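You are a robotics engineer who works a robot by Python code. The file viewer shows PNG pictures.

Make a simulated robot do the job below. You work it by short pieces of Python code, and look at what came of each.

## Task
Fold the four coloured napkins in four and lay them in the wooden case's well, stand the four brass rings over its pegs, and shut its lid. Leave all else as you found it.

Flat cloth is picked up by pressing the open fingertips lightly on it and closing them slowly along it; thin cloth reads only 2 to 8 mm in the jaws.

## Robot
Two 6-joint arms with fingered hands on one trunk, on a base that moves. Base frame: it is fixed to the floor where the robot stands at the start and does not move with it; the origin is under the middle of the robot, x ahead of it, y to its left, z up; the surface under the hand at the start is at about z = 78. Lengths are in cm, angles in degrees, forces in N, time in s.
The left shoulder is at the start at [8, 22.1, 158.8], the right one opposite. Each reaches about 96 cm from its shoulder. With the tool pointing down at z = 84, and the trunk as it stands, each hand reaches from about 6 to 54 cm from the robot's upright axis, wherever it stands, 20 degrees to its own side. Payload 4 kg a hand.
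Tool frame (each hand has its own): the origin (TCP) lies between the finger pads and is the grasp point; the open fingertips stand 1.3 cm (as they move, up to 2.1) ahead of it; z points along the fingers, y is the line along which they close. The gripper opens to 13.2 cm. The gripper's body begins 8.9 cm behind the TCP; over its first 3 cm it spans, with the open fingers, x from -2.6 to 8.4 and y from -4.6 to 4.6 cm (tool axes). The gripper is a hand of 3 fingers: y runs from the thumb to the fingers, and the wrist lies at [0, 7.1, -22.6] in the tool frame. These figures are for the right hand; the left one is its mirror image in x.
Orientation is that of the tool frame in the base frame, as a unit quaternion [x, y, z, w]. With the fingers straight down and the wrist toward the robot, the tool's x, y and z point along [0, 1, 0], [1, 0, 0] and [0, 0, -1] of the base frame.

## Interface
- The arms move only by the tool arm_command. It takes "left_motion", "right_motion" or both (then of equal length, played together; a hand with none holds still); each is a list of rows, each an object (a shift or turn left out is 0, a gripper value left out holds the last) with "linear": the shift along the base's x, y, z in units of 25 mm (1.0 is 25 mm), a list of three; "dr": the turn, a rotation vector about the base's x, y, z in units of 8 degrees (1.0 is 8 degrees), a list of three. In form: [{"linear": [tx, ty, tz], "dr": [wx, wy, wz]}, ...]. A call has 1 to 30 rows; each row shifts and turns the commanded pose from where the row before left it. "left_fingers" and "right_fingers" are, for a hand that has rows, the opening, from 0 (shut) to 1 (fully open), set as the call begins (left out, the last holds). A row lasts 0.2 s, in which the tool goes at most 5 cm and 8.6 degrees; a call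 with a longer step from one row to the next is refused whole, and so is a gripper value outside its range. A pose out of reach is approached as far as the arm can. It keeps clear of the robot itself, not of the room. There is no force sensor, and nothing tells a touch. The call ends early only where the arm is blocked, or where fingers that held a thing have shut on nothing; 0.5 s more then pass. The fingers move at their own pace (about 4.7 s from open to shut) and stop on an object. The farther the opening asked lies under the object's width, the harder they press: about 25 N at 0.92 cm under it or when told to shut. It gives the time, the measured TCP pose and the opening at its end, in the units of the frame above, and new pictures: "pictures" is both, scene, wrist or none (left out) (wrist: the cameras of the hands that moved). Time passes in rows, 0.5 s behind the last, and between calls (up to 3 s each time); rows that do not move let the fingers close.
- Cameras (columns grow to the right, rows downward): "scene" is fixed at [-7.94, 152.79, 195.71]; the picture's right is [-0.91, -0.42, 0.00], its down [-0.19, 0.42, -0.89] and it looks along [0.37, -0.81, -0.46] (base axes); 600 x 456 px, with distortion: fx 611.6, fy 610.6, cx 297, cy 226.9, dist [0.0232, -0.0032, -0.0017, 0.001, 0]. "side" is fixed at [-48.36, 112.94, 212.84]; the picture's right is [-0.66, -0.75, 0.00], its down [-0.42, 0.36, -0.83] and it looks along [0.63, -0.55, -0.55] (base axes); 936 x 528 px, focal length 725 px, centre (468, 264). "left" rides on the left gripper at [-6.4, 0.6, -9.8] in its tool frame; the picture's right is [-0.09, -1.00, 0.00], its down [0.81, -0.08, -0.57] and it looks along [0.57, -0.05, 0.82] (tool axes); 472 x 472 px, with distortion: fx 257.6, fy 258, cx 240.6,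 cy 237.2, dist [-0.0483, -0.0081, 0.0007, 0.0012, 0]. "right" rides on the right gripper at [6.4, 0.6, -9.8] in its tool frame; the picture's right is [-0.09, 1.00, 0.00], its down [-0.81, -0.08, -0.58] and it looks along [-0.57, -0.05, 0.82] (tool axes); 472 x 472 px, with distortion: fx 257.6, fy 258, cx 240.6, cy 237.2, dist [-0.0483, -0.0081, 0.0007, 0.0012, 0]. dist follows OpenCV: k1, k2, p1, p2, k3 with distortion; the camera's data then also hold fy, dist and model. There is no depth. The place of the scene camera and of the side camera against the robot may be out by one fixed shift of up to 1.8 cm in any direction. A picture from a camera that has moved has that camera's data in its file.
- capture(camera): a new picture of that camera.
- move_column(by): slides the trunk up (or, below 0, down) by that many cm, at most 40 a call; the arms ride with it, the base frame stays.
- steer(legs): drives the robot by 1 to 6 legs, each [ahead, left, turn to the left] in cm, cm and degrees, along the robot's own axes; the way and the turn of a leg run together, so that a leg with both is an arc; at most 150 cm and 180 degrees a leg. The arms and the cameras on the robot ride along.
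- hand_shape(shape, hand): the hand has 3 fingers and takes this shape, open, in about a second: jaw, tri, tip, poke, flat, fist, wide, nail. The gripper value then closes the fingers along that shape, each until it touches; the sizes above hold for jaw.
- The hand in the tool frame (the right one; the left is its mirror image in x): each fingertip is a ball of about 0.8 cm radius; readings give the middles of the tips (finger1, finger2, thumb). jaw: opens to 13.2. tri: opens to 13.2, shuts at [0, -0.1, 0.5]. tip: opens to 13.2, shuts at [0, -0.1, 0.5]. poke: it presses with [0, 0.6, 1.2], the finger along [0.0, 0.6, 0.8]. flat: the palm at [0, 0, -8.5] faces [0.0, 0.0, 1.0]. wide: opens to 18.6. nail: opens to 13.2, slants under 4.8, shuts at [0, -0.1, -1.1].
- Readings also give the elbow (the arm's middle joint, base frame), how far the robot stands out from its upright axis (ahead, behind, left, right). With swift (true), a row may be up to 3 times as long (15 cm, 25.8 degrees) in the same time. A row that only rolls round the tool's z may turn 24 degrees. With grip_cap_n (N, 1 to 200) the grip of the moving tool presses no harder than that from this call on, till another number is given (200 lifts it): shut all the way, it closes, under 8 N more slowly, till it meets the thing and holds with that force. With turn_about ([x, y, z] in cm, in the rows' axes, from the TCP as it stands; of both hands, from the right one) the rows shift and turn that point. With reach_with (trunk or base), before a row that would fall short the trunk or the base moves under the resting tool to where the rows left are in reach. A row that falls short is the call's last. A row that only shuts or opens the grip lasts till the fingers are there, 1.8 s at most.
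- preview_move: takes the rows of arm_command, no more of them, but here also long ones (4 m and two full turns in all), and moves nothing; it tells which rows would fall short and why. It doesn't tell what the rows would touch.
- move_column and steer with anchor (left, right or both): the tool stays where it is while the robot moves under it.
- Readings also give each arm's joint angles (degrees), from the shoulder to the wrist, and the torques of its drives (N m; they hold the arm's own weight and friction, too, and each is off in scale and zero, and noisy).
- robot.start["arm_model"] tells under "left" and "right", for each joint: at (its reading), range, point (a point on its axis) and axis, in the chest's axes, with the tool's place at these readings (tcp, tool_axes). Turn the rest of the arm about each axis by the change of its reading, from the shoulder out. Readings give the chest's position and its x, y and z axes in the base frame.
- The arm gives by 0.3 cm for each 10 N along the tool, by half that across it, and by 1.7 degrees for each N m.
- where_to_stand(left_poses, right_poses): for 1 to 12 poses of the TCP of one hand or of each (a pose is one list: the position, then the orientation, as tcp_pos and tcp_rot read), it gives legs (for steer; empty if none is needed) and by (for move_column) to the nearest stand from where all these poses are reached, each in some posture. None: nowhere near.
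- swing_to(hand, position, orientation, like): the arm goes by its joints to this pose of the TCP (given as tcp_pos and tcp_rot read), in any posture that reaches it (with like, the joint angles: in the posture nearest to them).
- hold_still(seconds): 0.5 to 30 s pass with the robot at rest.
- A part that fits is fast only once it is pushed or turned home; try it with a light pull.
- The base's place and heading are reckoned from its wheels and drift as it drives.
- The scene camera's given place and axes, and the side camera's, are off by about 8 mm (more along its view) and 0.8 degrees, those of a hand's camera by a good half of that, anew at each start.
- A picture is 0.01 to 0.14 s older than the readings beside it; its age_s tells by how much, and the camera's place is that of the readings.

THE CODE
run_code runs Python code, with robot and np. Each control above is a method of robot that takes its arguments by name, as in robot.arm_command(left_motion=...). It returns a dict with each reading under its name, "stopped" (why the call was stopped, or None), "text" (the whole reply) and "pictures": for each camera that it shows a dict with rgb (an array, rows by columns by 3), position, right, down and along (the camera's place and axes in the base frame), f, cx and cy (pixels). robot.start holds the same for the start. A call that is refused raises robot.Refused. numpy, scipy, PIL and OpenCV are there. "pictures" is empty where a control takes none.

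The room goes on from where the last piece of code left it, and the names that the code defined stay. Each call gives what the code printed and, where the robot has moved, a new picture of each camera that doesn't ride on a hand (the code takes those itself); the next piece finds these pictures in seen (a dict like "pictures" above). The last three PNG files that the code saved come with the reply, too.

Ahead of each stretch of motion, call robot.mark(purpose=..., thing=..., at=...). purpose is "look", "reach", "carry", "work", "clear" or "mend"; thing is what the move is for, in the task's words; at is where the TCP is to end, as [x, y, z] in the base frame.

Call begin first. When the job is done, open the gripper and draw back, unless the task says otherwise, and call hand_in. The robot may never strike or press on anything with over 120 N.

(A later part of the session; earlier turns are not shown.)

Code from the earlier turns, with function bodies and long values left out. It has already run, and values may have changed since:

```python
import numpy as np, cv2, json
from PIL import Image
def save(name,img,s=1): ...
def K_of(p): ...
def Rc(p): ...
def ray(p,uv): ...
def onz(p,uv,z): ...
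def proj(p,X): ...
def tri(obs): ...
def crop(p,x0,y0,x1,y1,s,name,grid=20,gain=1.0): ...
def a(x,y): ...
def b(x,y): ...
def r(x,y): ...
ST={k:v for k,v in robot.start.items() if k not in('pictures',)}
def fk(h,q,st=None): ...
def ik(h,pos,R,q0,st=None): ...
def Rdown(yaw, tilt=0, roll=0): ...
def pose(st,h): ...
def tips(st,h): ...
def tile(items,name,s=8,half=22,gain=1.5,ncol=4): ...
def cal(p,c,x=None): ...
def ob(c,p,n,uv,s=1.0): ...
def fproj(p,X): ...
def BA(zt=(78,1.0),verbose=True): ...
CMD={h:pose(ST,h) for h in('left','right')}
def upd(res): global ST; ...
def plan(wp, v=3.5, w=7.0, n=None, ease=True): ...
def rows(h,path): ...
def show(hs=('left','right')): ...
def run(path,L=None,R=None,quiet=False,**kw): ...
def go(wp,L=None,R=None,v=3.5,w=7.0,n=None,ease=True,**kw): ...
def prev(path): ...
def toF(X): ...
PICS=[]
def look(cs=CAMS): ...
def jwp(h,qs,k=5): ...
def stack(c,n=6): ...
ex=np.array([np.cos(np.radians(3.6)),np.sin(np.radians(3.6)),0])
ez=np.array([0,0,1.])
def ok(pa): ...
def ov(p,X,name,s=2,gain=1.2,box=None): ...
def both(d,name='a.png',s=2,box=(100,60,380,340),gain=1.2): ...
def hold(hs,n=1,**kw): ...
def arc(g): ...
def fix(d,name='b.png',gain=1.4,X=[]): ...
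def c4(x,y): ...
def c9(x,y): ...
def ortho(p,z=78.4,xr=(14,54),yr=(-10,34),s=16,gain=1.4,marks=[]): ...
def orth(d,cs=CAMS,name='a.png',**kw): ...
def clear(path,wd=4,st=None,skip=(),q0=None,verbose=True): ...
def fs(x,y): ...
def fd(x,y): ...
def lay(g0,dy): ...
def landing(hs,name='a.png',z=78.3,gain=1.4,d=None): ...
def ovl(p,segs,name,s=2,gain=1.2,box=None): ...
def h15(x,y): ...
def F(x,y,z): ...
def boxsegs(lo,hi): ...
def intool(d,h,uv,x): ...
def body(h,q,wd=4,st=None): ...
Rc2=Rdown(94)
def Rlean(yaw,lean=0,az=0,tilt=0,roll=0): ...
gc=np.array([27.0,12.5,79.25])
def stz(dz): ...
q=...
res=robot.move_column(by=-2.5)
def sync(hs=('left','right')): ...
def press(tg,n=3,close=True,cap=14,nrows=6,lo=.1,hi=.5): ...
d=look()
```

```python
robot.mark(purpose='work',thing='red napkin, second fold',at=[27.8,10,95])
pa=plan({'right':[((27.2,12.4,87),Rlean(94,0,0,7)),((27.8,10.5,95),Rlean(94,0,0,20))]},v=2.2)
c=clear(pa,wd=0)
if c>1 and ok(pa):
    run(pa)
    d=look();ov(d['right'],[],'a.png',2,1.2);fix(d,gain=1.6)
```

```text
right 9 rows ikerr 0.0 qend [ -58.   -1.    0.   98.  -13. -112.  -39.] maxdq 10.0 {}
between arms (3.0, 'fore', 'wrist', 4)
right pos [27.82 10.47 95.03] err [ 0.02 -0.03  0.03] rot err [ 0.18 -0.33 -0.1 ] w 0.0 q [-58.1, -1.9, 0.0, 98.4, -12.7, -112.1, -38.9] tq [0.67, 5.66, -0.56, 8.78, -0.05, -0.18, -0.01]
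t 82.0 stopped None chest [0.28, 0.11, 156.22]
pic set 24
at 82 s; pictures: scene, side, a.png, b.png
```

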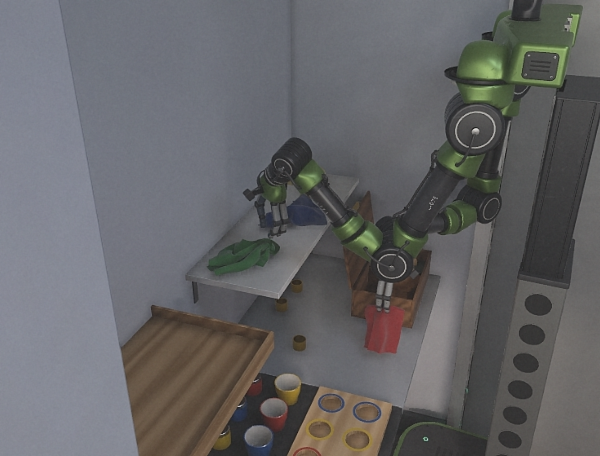

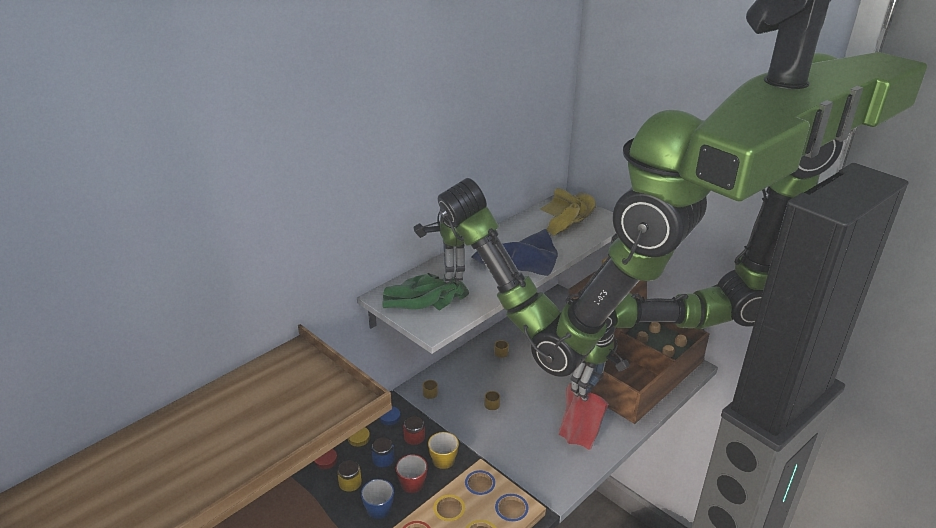

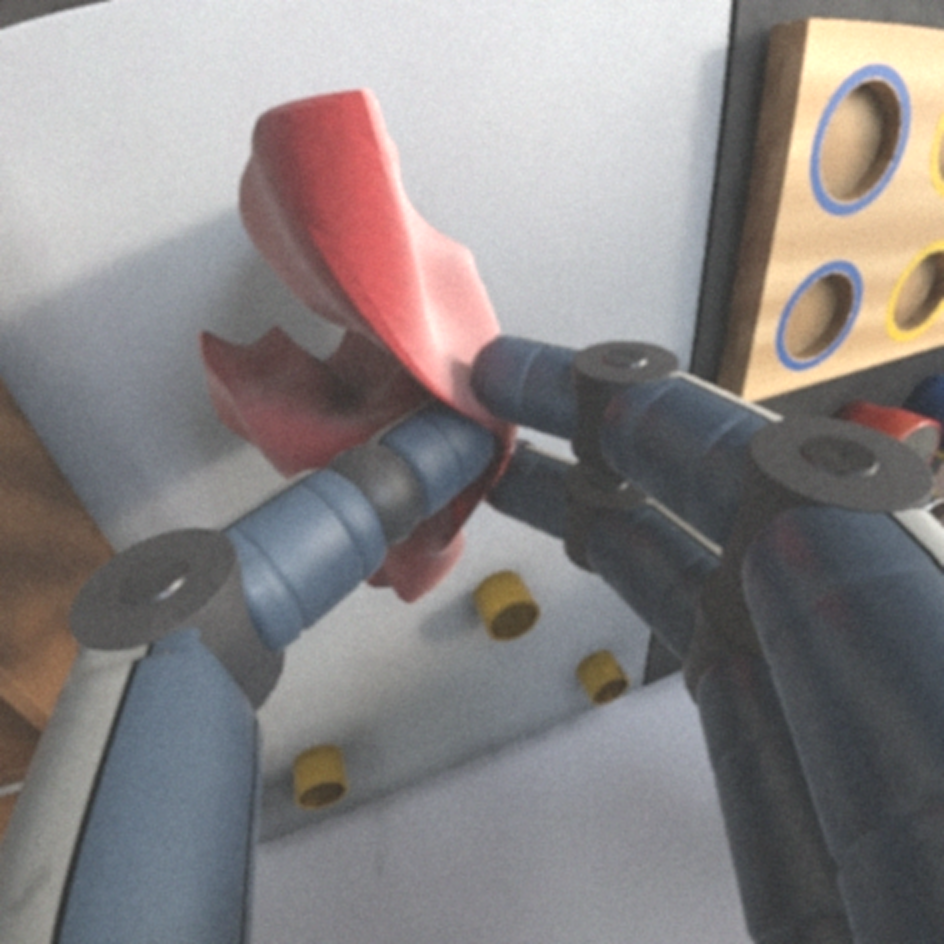

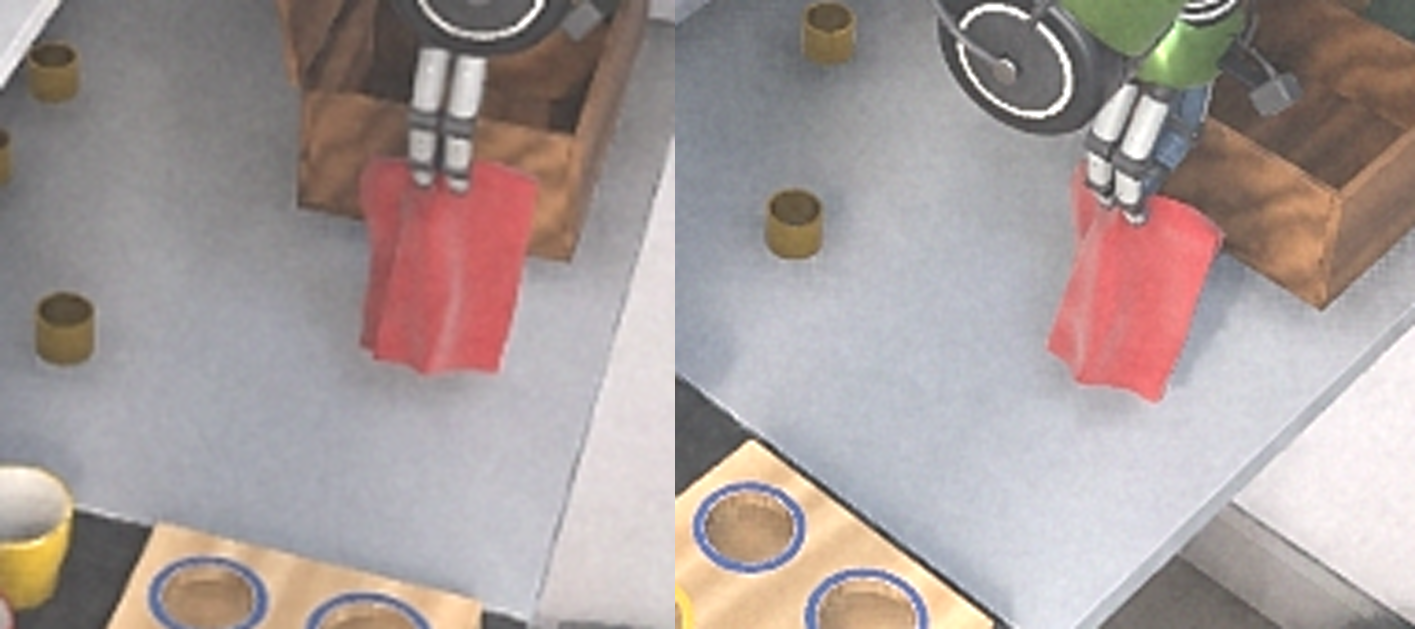

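```python
d=PICS[-1];pR=cal(d['right'],'right');T_,R_=pose(ST,'right')
for uv in[(203,333),(275,326),(325,360),(350,330),(290,475),(470,250),(365,90),(410,602)]:
    print(uv,[onz(pR,r(*uv),z) for z in(83,85,92)])
Sx=cal(d['scene'],'scene');Dx=cal(d['side'],'side')
for u,v in[((498,372),(1160,402)),((430,375),(1082,386)),((362,346),(1048,346)),((537,180),(1223,236)),((372,158),(1080,168))]: print(tri([(Sx,fs(*u)),(Dx,fd(*v))]))
crop(stack('right'),80,30,300,320,4,'a.png',gain=1.2,grid=0)
```

```text
(203, 333) [array([28.33,  4.05, 83.  ]), array([27.76,  4.39, 85.  ]), array([25.76,  5.58, 92.  ])]
(275, 326) [array([28.45,  6.51, 83.  ]), array([27.87,  6.6 , 85.  ]), array([25.83,  6.93, 92.  ])]
(325, 360) [array([30.02,  8.04, 83.  ]), array([29.28,  7.98, 85.  ]), array([26.69,  7.77, 92.  ])]
(350, 330) [array([28.99,  9.17, 83.  ]), array([28.36,  9.  , 85.  ]), array([26.13,  8.39, 92.  ])]
(290, 475) [array([34.83,  5.64, 83.  ]), array([33.61,  5.82, 85.  ]), array([29.33,  6.45, 92.  ])]
(470, 250) [array([26.54, 14.15, 83.  ]), array([26.15, 13.47, 85.  ]), array([24.78, 11.13, 92.  ])]
(365, 90) [array([21.35, 10.8 , 83.  ]), array([21.47, 10.46, 85.  ]), array([21.92,  9.29, 92.  ])]
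(410, 602) [array([44.49,  9.92, 83.  ]), array([42.3 ,  9.67, 85.  ]), array([34.64,  8.81, 92.  ])]
(array([23.19, 10.67, 80.56]), [0.04, 0.04])
(array([26.66, 14.53, 81.96]), [0.08, 0.08])
(array([31.76, 12.21, 80.49]), [0.46, 0.46])
(array([22.54,  7.52, 93.9 ]), [0.08, 0.08])
(array([32.84,  9.49, 93.73]), [0.22, 0.22])
at 84 s; pictures: a.png
```

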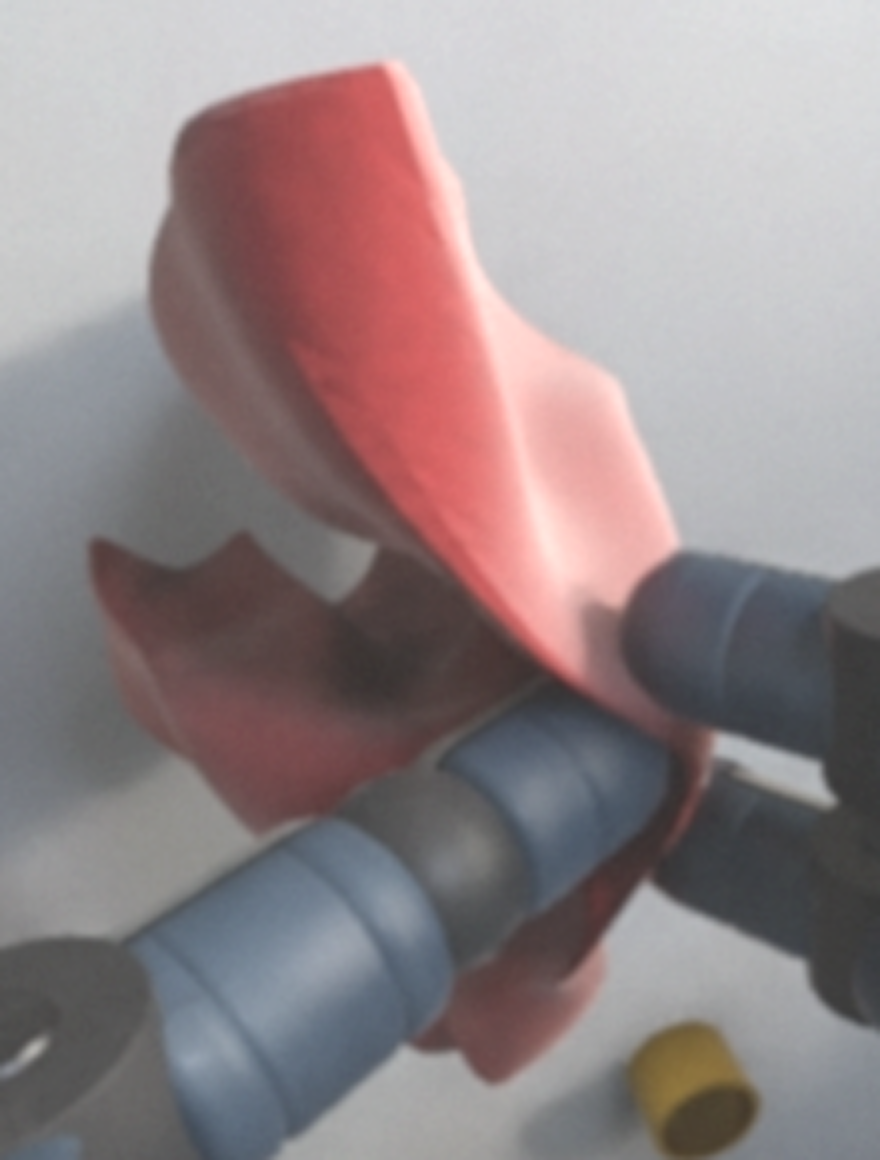

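```python
pa=plan({'right':[((26,9,95),Rlean(50,0,0,20)),((24.8,8,93.6),Rdown(4,18)),((27.5,8.2,90.3),Rdown(4,15)),((33.5,8.6,85),Rdown(4,10)),((40,9,80.6),Rdown(4,7))]},v=2.0,w=8)
c=clear(pa,wd=0);print(c)
if c>1 and ok(pa):
    run(pa)
    d=look();ov(d['right'],[],'c.png',2,1.2);fix(d,gain=1.6)
```

```text
right 26 rows ikerr 0.57 qend [-41.  27.   0.  32.  19. -87.  31.] maxdq 8.0 {'shelf': (2.4, 'wrist', 25)}
between arms (5.7, 'fore', 'wrist', 0)
-0.5661337308882954
at 84 s; pictures: none, as the robot has not moved
```

```python
pa=plan({'right':[((26,9,94.8),Rlean(50,0,0,26)),((24.8,8,93.6),Rdown(4,23)),((27.5,8.2,90.3),Rdown(4,19)),((33.5,8.6,85),Rdown(4,12)),((40,9,80.6),Rdown(4,7))]},v=2.0,w=8)
c=clear(pa,wd=0);print(c)
if c>1 and ok(pa):
    run(pa)
    d=look();ov(d['right'],[],'c.png',2,1.2);fix(d,gain=1.6)
```

```text
right 26 rows ikerr 0.0 qend [-41.  27.   0.  32.  19. -87.  31.] maxdq 9.0 {'shelf': (2.4, 'wrist', 25)}
between arms (5.8, 'fore', 'wrist', 0)
2.41402589436382
right pos [39.94  9.02 80.58] err [-0.06  0.02 -0.02] rot err [-0.4  -0.31  0.11] w 0.0 q [-41.3, 25.9, 0.0, 34.5, 18.7, -87.7, 32.0] tq [1.46, 10.63, -0.78, 6.77, 0.3, -0.37, -0.04]
t 90.8 stopped None chest [0.36, 0.16, 156.22]
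pic set 25
at 91 s; pictures: scene, side, c.png, b.png
```

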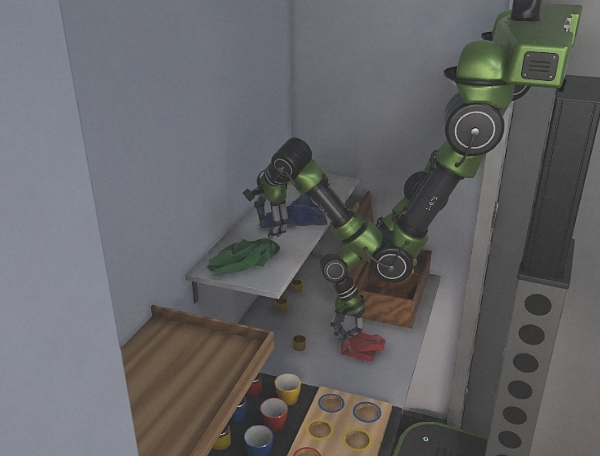

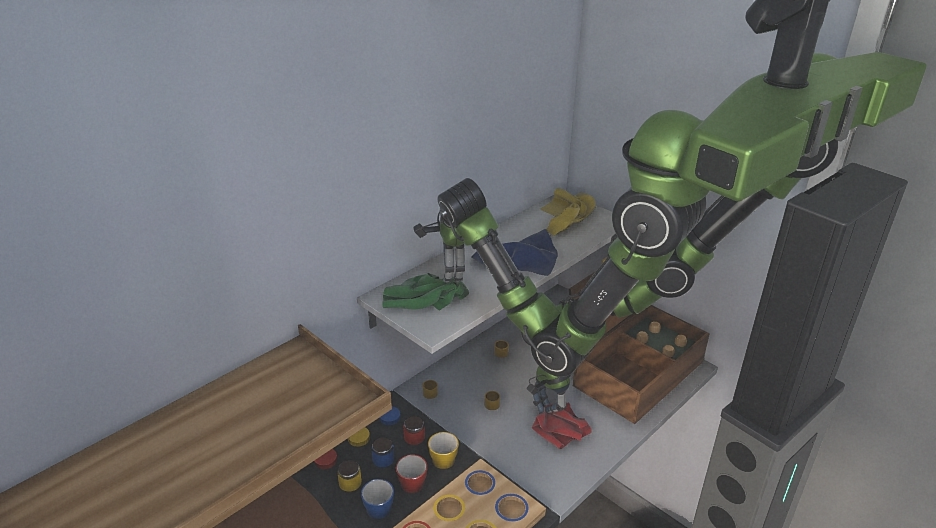

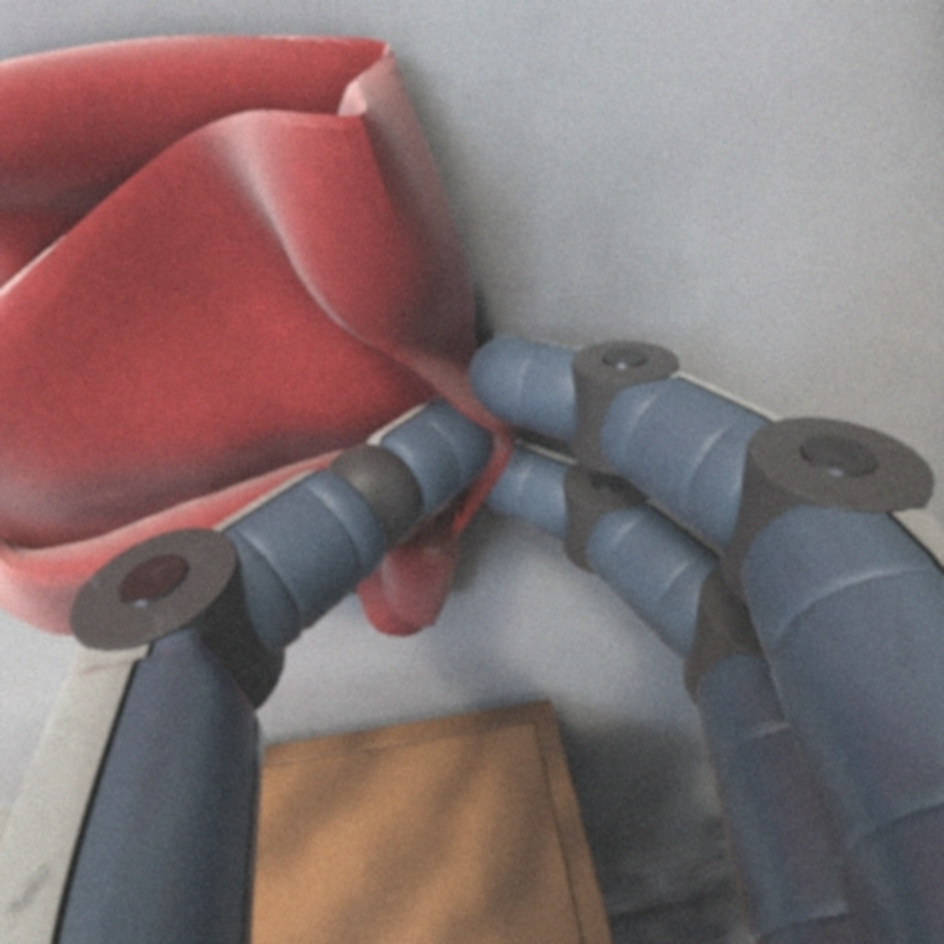

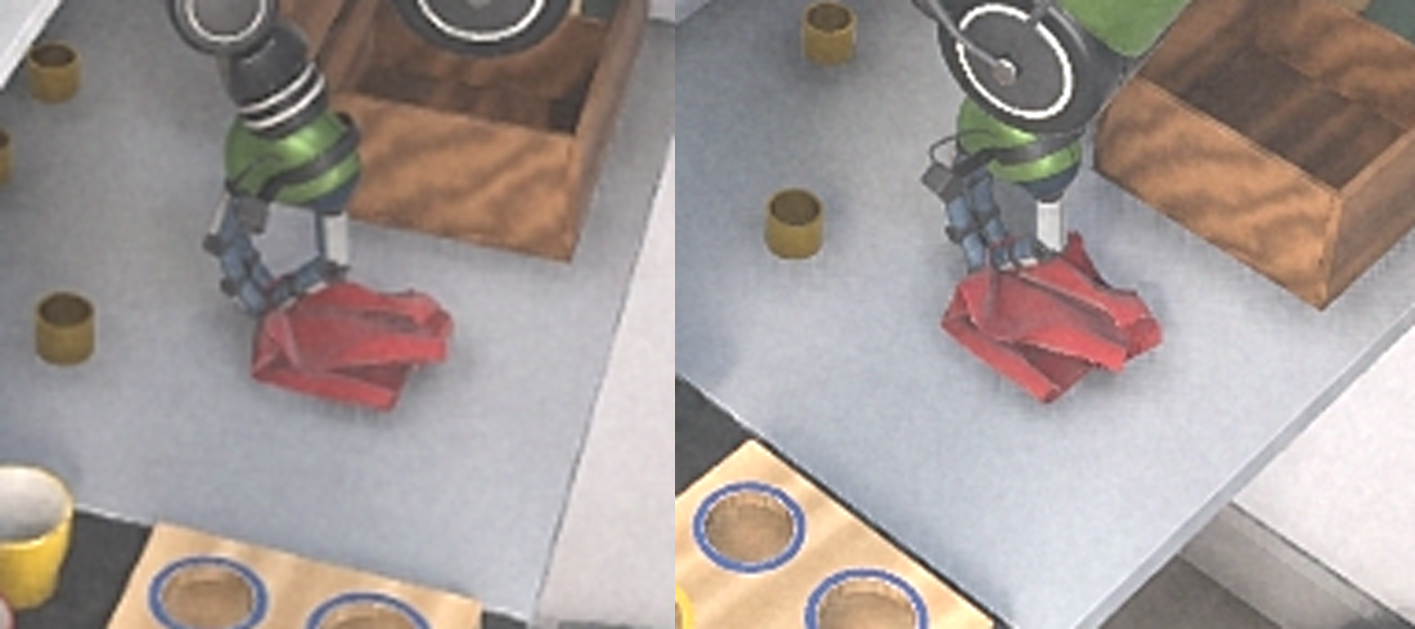

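```python
robot.mark(purpose='clear',thing='red napkin',at=[36,7,90])
p0=CMD['right'][0]
pa=plan({'right':[(p0+ez*3.5-ex*.5,Rdown(4,10)),((36,6.5,90),Rdown(4,17))]},v=2.2);pa['right']=[CMD['right']]*4+pa['right']
c=clear(pa,wd=4);print(c)
if c>1 and ok(pa):
    run(pa,R=4)
    d=look();ov(d['right'],[],'c.png',2,1.2);orth(d,cs=['scene','side','right'],xr=(20,48),yr=(-6,22),s=22,z=79)
    Sx=cal(stack('scene'),'scene');Dx=cal(stack('side'),'side')
    Image.fromarray(np.hstack([ov(Sx,[],None,12,1.6,(335,322,393,370)),ov(Dx,[],None,10.47,1.6,(528,397,596,452))[:576]])).save('b.png')
```

```text
right 11 rows ikerr 0.0 qend [ -45.    4.    0.   84.   15. -104.   43.] maxdq 11.0 {'shelf': (1.4, 'wrist', 5)}
between arms (12.9, 'fore', 'wrist', 10)
1.4256985426028352
right pos [35.96  6.41 90.05] err [-0.04 -0.09  0.05] rot err [-0.36 -0.19  0.13] w 4.03 q [-45.8, 3.2, 0.0, 84.5, 15.1, -104.7, 43.3] tq [0.72, 6.7, -0.7, 8.52, 0.2, -0.22, 0.05]
t 94.6 stopped None chest [0.31, 0.12, 156.22]
pic set 26
at 95 s; pictures: scene, side, c.png, a.png, b.png
```

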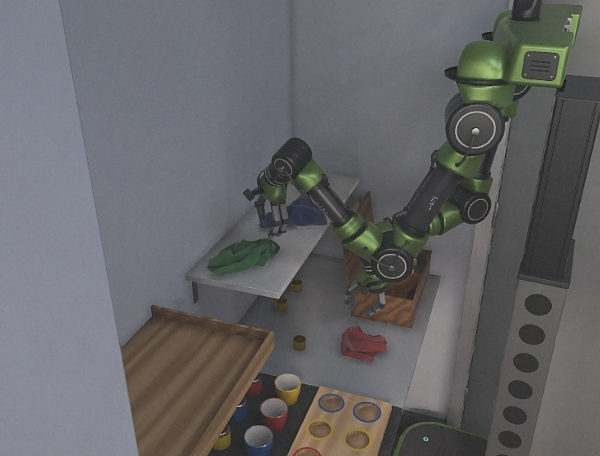

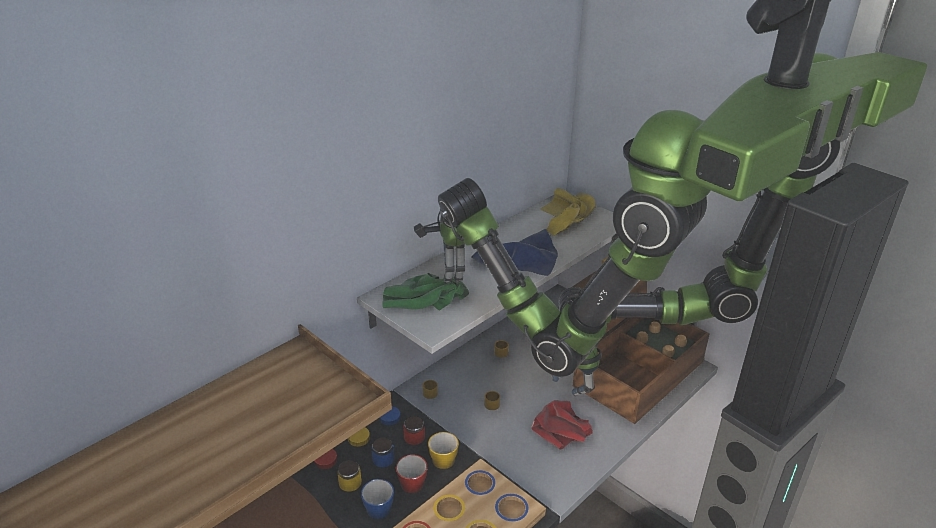

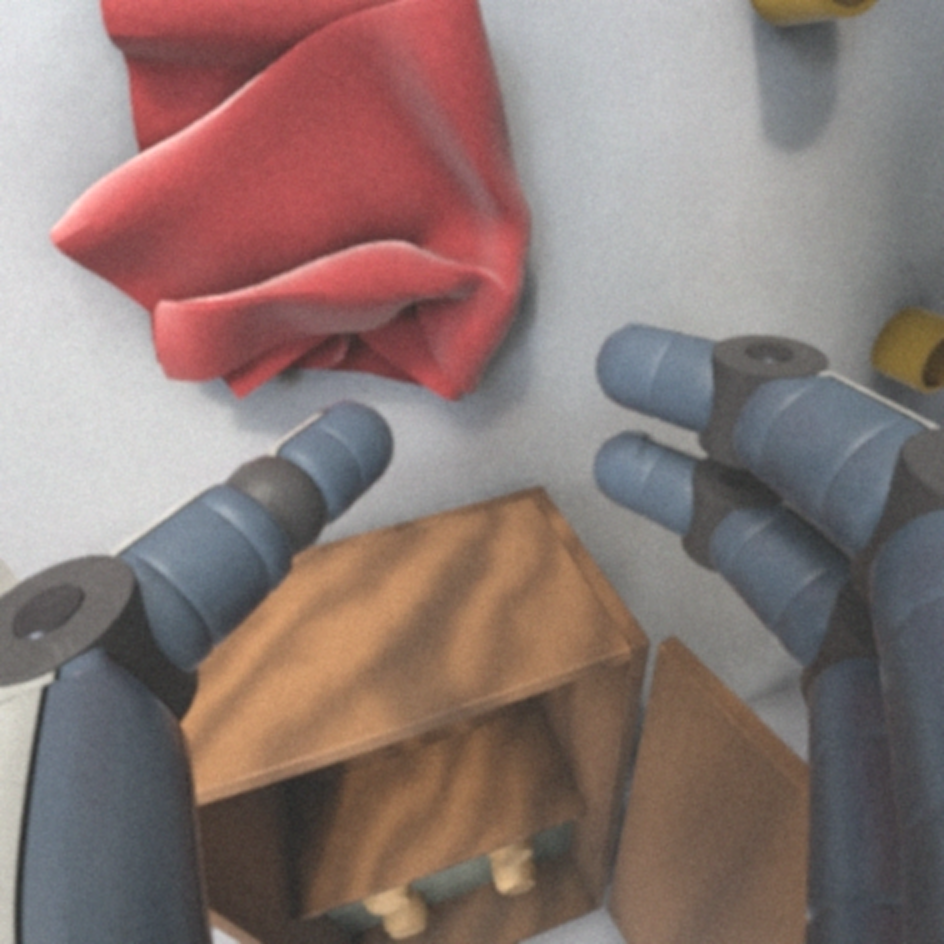

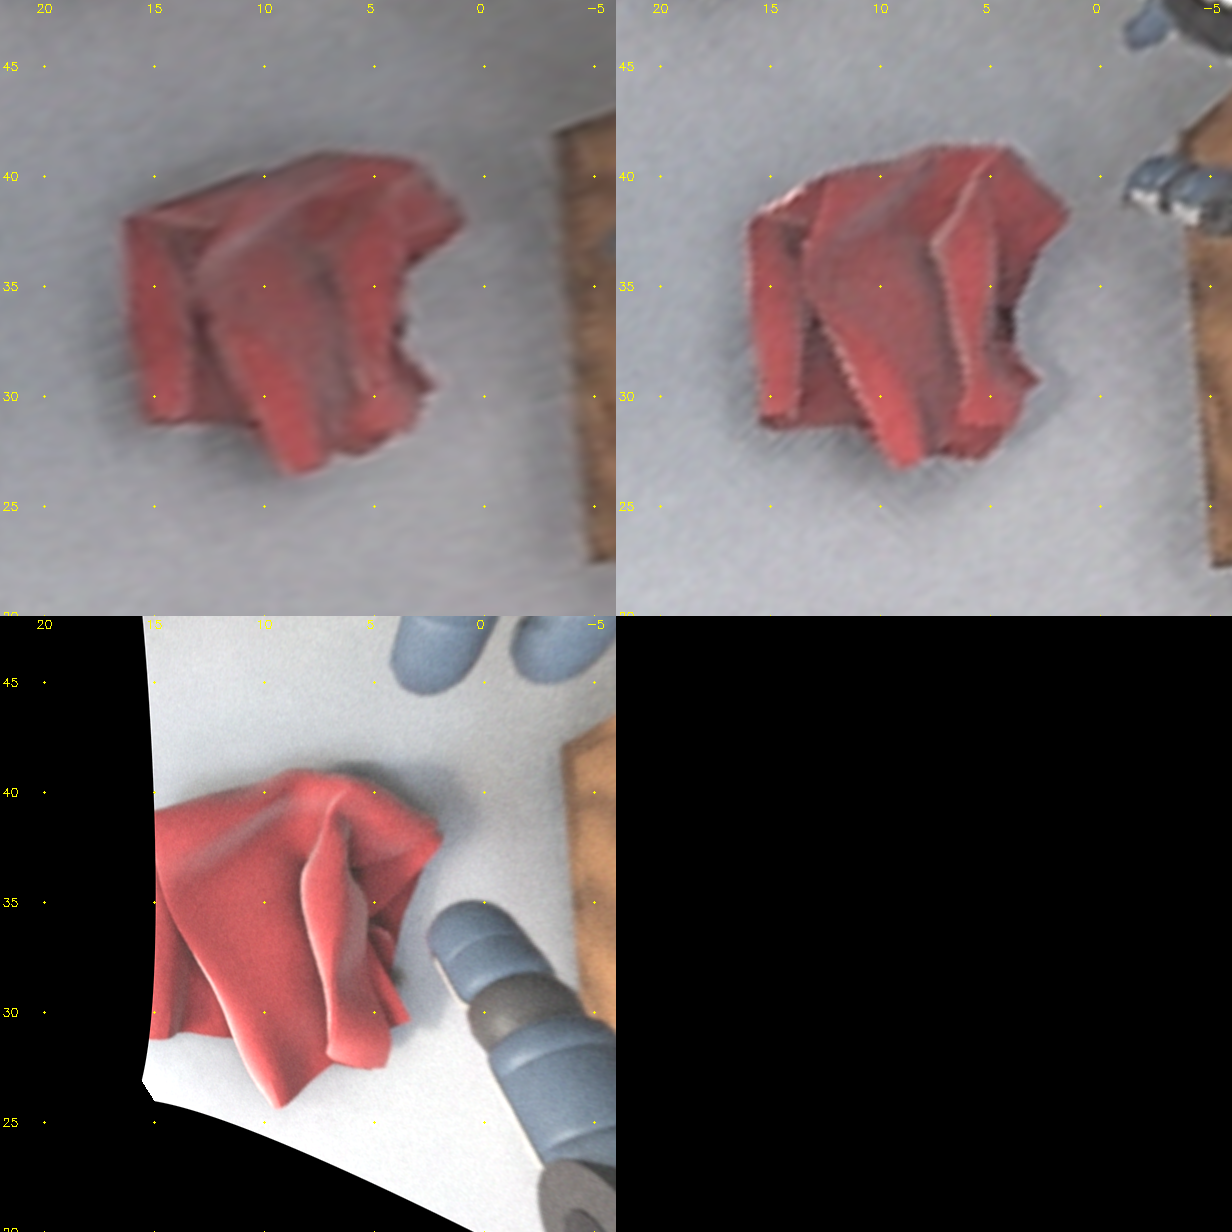

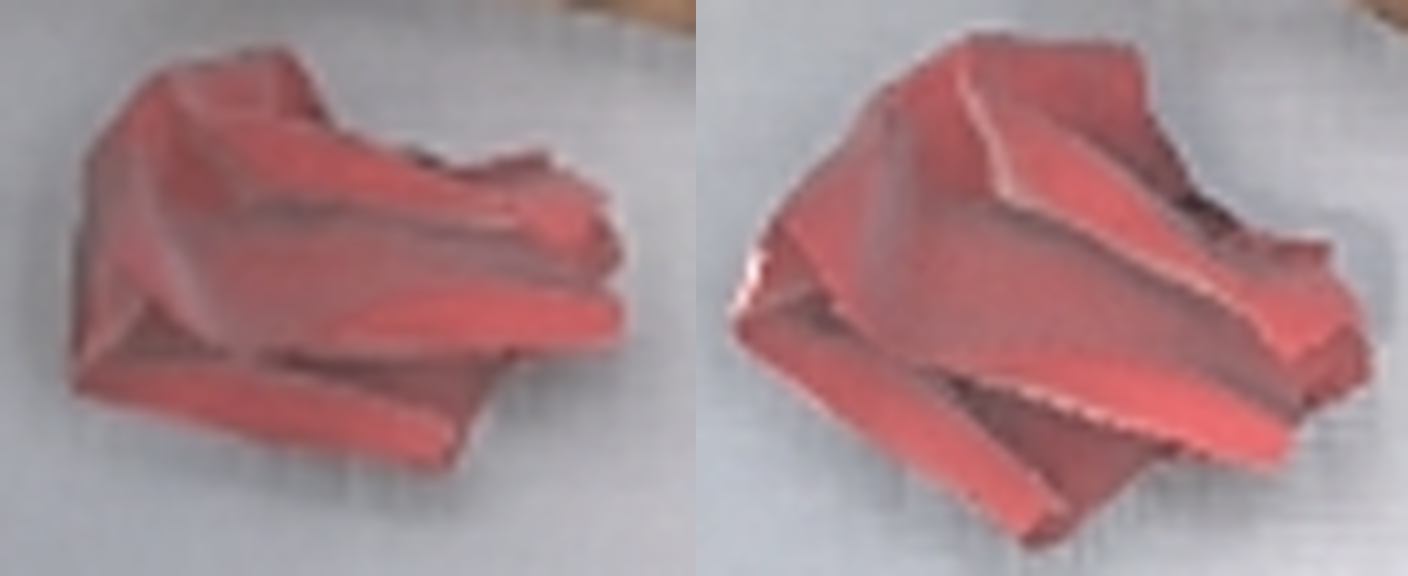

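```python
pR=cal(PICS[26]['right'],'right')
def s12(x,y): return (335+x/12-.5,322+y/12-.5)
def d10(x,y): return (528+(x-696)/10.47-.5,397+y/10.47-.5)
for n,obs in {'top left corner':[(pR,r(52,237)),(Sx,s12(624,322)),(Dx,d10(1283,455))],
 'ridge end top':[(pR,r(160,303)),(Dx,d10(1290,358))],
 'ridge end right':[(pR,r(168,378)),(Dx,d10(1355,300))],
 'ridge peak':[(pR,r(400,241)),(Dx,d10(1003,192))],
 'right corner':[(pR,r(240,397)),(Sx,s12(545,152)),(Dx,d10(1330,243))],
 'crest right':[(pR,r(452,400)),(Sx,s12(285,50)),(Dx,d10(1137,45))],
 'crest mid':[(pR,r(497,280)),(Dx,d10(962,60))],
 'bottom left corner':[(Sx,s12(447,470)),(Dx,d10(1035,548))],
 'crest left':[(Sx,s12(72,385)),(Dx,d10(730,325))],
 'valley end':[(pR,r(152,308)),(Dx,d10(1303,412))]}.items(): print(n,*tri(obs))
crop(stack('right'),10,0,290,220,5,'a.png',gain=1.3,grid=20)
```

```text
top left corner [26.18  9.64 80.22] [0.04, 0.06, 0.09]
ridge end top [28.29  7.25 79.99] [0.11, 0.11]
ridge end right [28.05  5.18 80.76] [0.01, 0.01]
ridge peak [36.07  8.61 80.4 ] [0.09, 0.09]
right corner [29.93  3.95 80.33] [0.05, 0.03, 0.07]
crest right [37.44  2.56 80.35] [0.06, 0.06, 0.12]
crest mid [38.75  7.47 82.07] [0.03, 0.03]
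bottom left corner [28.77 15.27 78.95] [0.04, 0.04]
crest left [38.44 15.52 78.6 ] [0.06, 0.06]
valley end [27.71  6.95 78.52] [0.09, 0.09]
at 95 s; pictures: a.png
```

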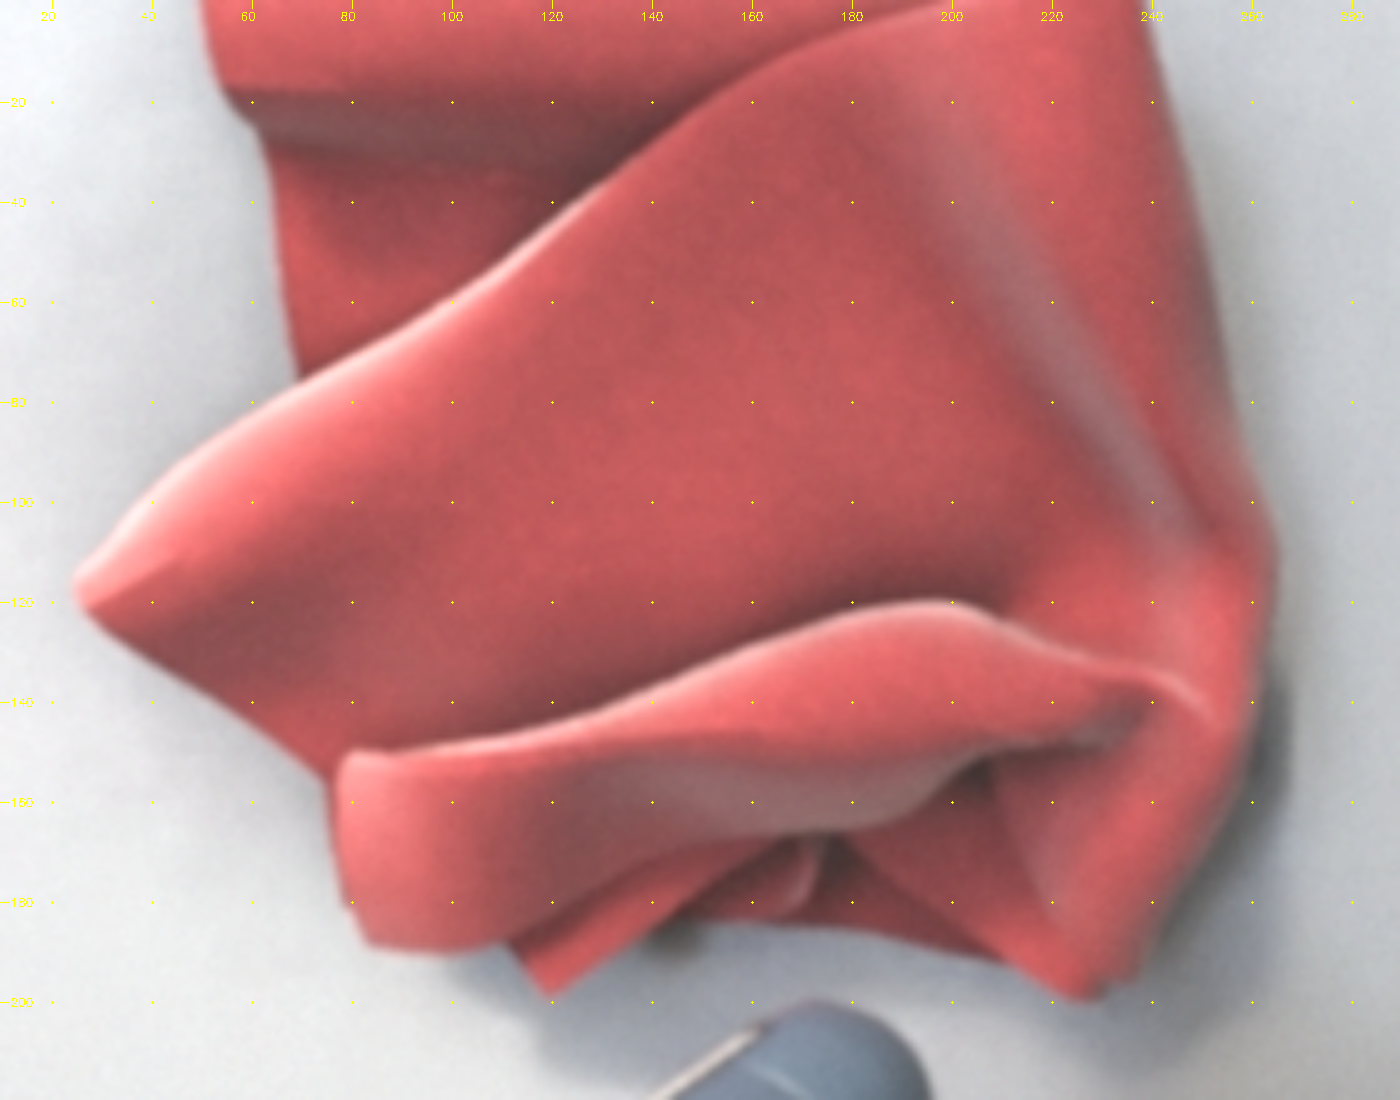

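```python
robot.mark(purpose='mend',thing='red napkin, rumpled top half',at=[28,6.3,79.5])
def spread_pose(th,fa,side,dz,z):
    # thumb and one finger placed on the plane; side=+1: the other finger lies counter-clockwise of fa
    v=np.array(fa)-np.array(th);L=np.linalg.norm(v);dd=np.sqrt(L*L-1.44)
    yaw=np.degrees(np.arctan2(v[1],v[0]))+side*np.degrees(np.arcsin(1.2/L))
    u=np.array([np.cos(np.radians(yaw)),np.sin(np.radians(yaw))])
    c=np.array(th)+u*(dd/2+.07)
    return np.r_[c,z+dz/2],Rdown(yaw,-np.degrees(dz/dd)),dd-1.7
p0,R0_,w0=spread_pose((29.3,4.5),(27.9,8.6),1,.25,79.3);print(p0,w0)
pa=plan({'right':[((31,6.5,88),Rdown(65,10)),(p0+ez*4,R0_)]},v=2.5,w=8)
c=clear(pa,wd=3);print(c)
if c>1 and ok(pa):
    run(pa,R=w0);d=landing(['right'],z=78.6)
```

```text
[28.07  6.26 79.42] 2.4629316592997297
right 19 rows ikerr 0.0 qend [-67.   5.   0.  68. -36. -98. -55.] maxdq 7.0 {}
between arms (7.5, 'fore', 'wrist', 14)
5.490209668172872
right pos [28.06  6.21 83.47] err [-0.01 -0.05  0.05] rot err [0.47 0.27 0.13] w 2.48 q [-66.5, 4.0, 0.0, 69.5, -35.9, -97.5, -55.5] tq [0.66, 6.62, -0.38, 7.34, -0.47, -0.24, -0.03]
t 98.7 stopped None chest [0.27, 0.14, 156.22]
pic set 27
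at 99 s; pictures: scene, side, a.png
```

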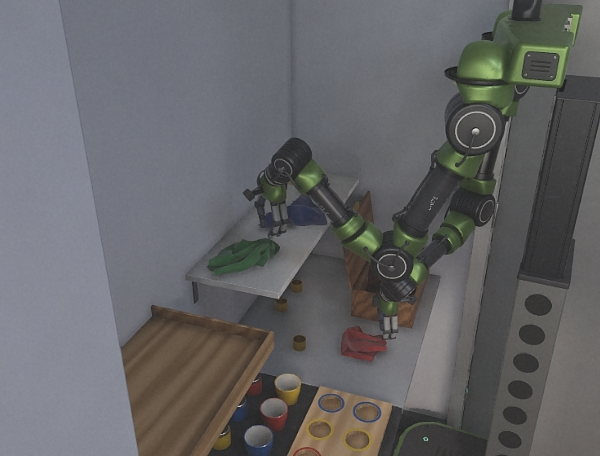

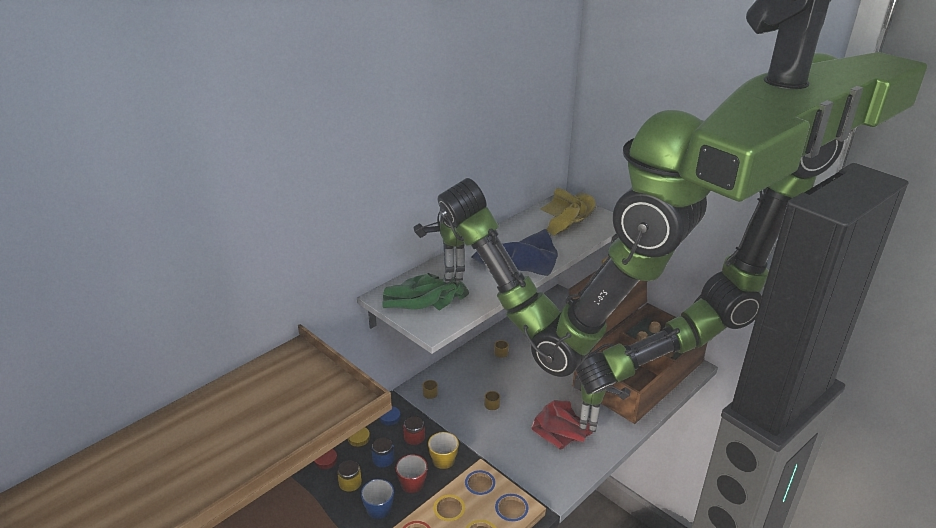

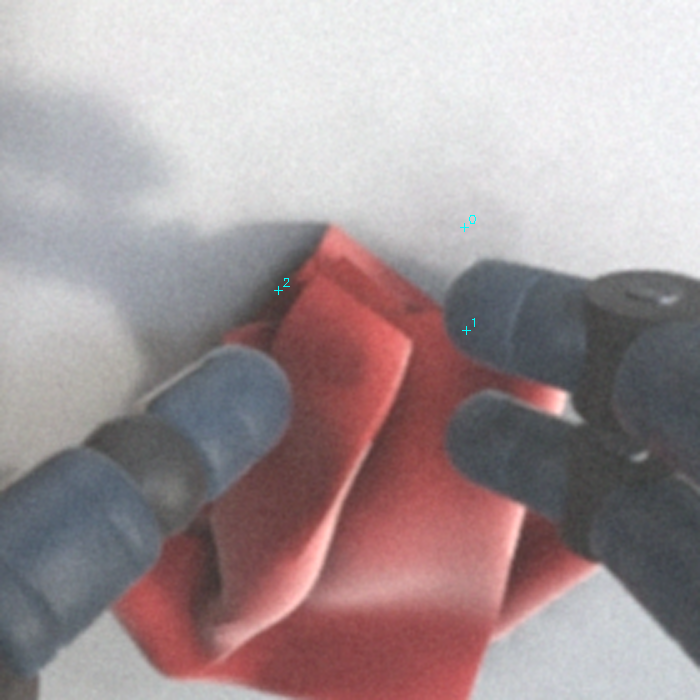

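```python
TH0=(30.5,4.2)
p0,R0_,w0=spread_pose(TH0,(28.1,8.5),1,.15,79.3);print(p0,w0)
run(plan({'right':[(p0+ez*2.2,R0_),(p0,R0_)]},v=1.2),R=w0)
d0=look(['right'])
e=pose(ST,'right')[0][2]-p0[2]
if 0.03<e<.6:
    wp=[spread_pose(np.array(TH0)+[0,-.8*t],np.array([28.1,8.5])+[-.3*t,5.8*t],1,.15,79.3) for t in np.linspace(0,1,11)[1:]]
    pa={'right':[(p,R) for p,R,w in wp]};print(wp[-1][2])
    if ok(pa): run(pa,R=wp[-1][2])
d=look();Image.fromarray(np.hstack([ov(d0['right'],[],None,1.5),ov(d['right'],[],None,1.5)])).save('a.png');fix(d,gain=1.6)
```

```text
[28.82  5.99 79.38] 3.075981574503821
right pos [28.75  6.03 79.58] err [-0.07  0.04  0.2 ] rot err [0.56 0.32 0.06] w 3.17 q [-65.3, 4.9, 0.0, 61.5, -37.9, -85.5, -58.2] tq [1.51, 5.53, -0.41, 5.24, -0.25, 0.11, 0.03]
t 100.3 stopped None chest [0.2, 0.11, 156.23]
pic set 28
9.465124271587845
right pos [28.48  8.68 79.51] err [-0.08 -0.03  0.14] rot err [0.74 0.15 0.35] w 9.36 q [-64.5, 13.2, 0.0, 50.7, -27.7, -93.5, -40.1] tq [1.45, 7.63, -0.42, 4.96, -0.05, -0.14, 0.11]
t 102.7 stopped None chest [0.25, 0.14, 156.22]
pic set 29
at 103 s; pictures: scene, side, a.png, b.png
```

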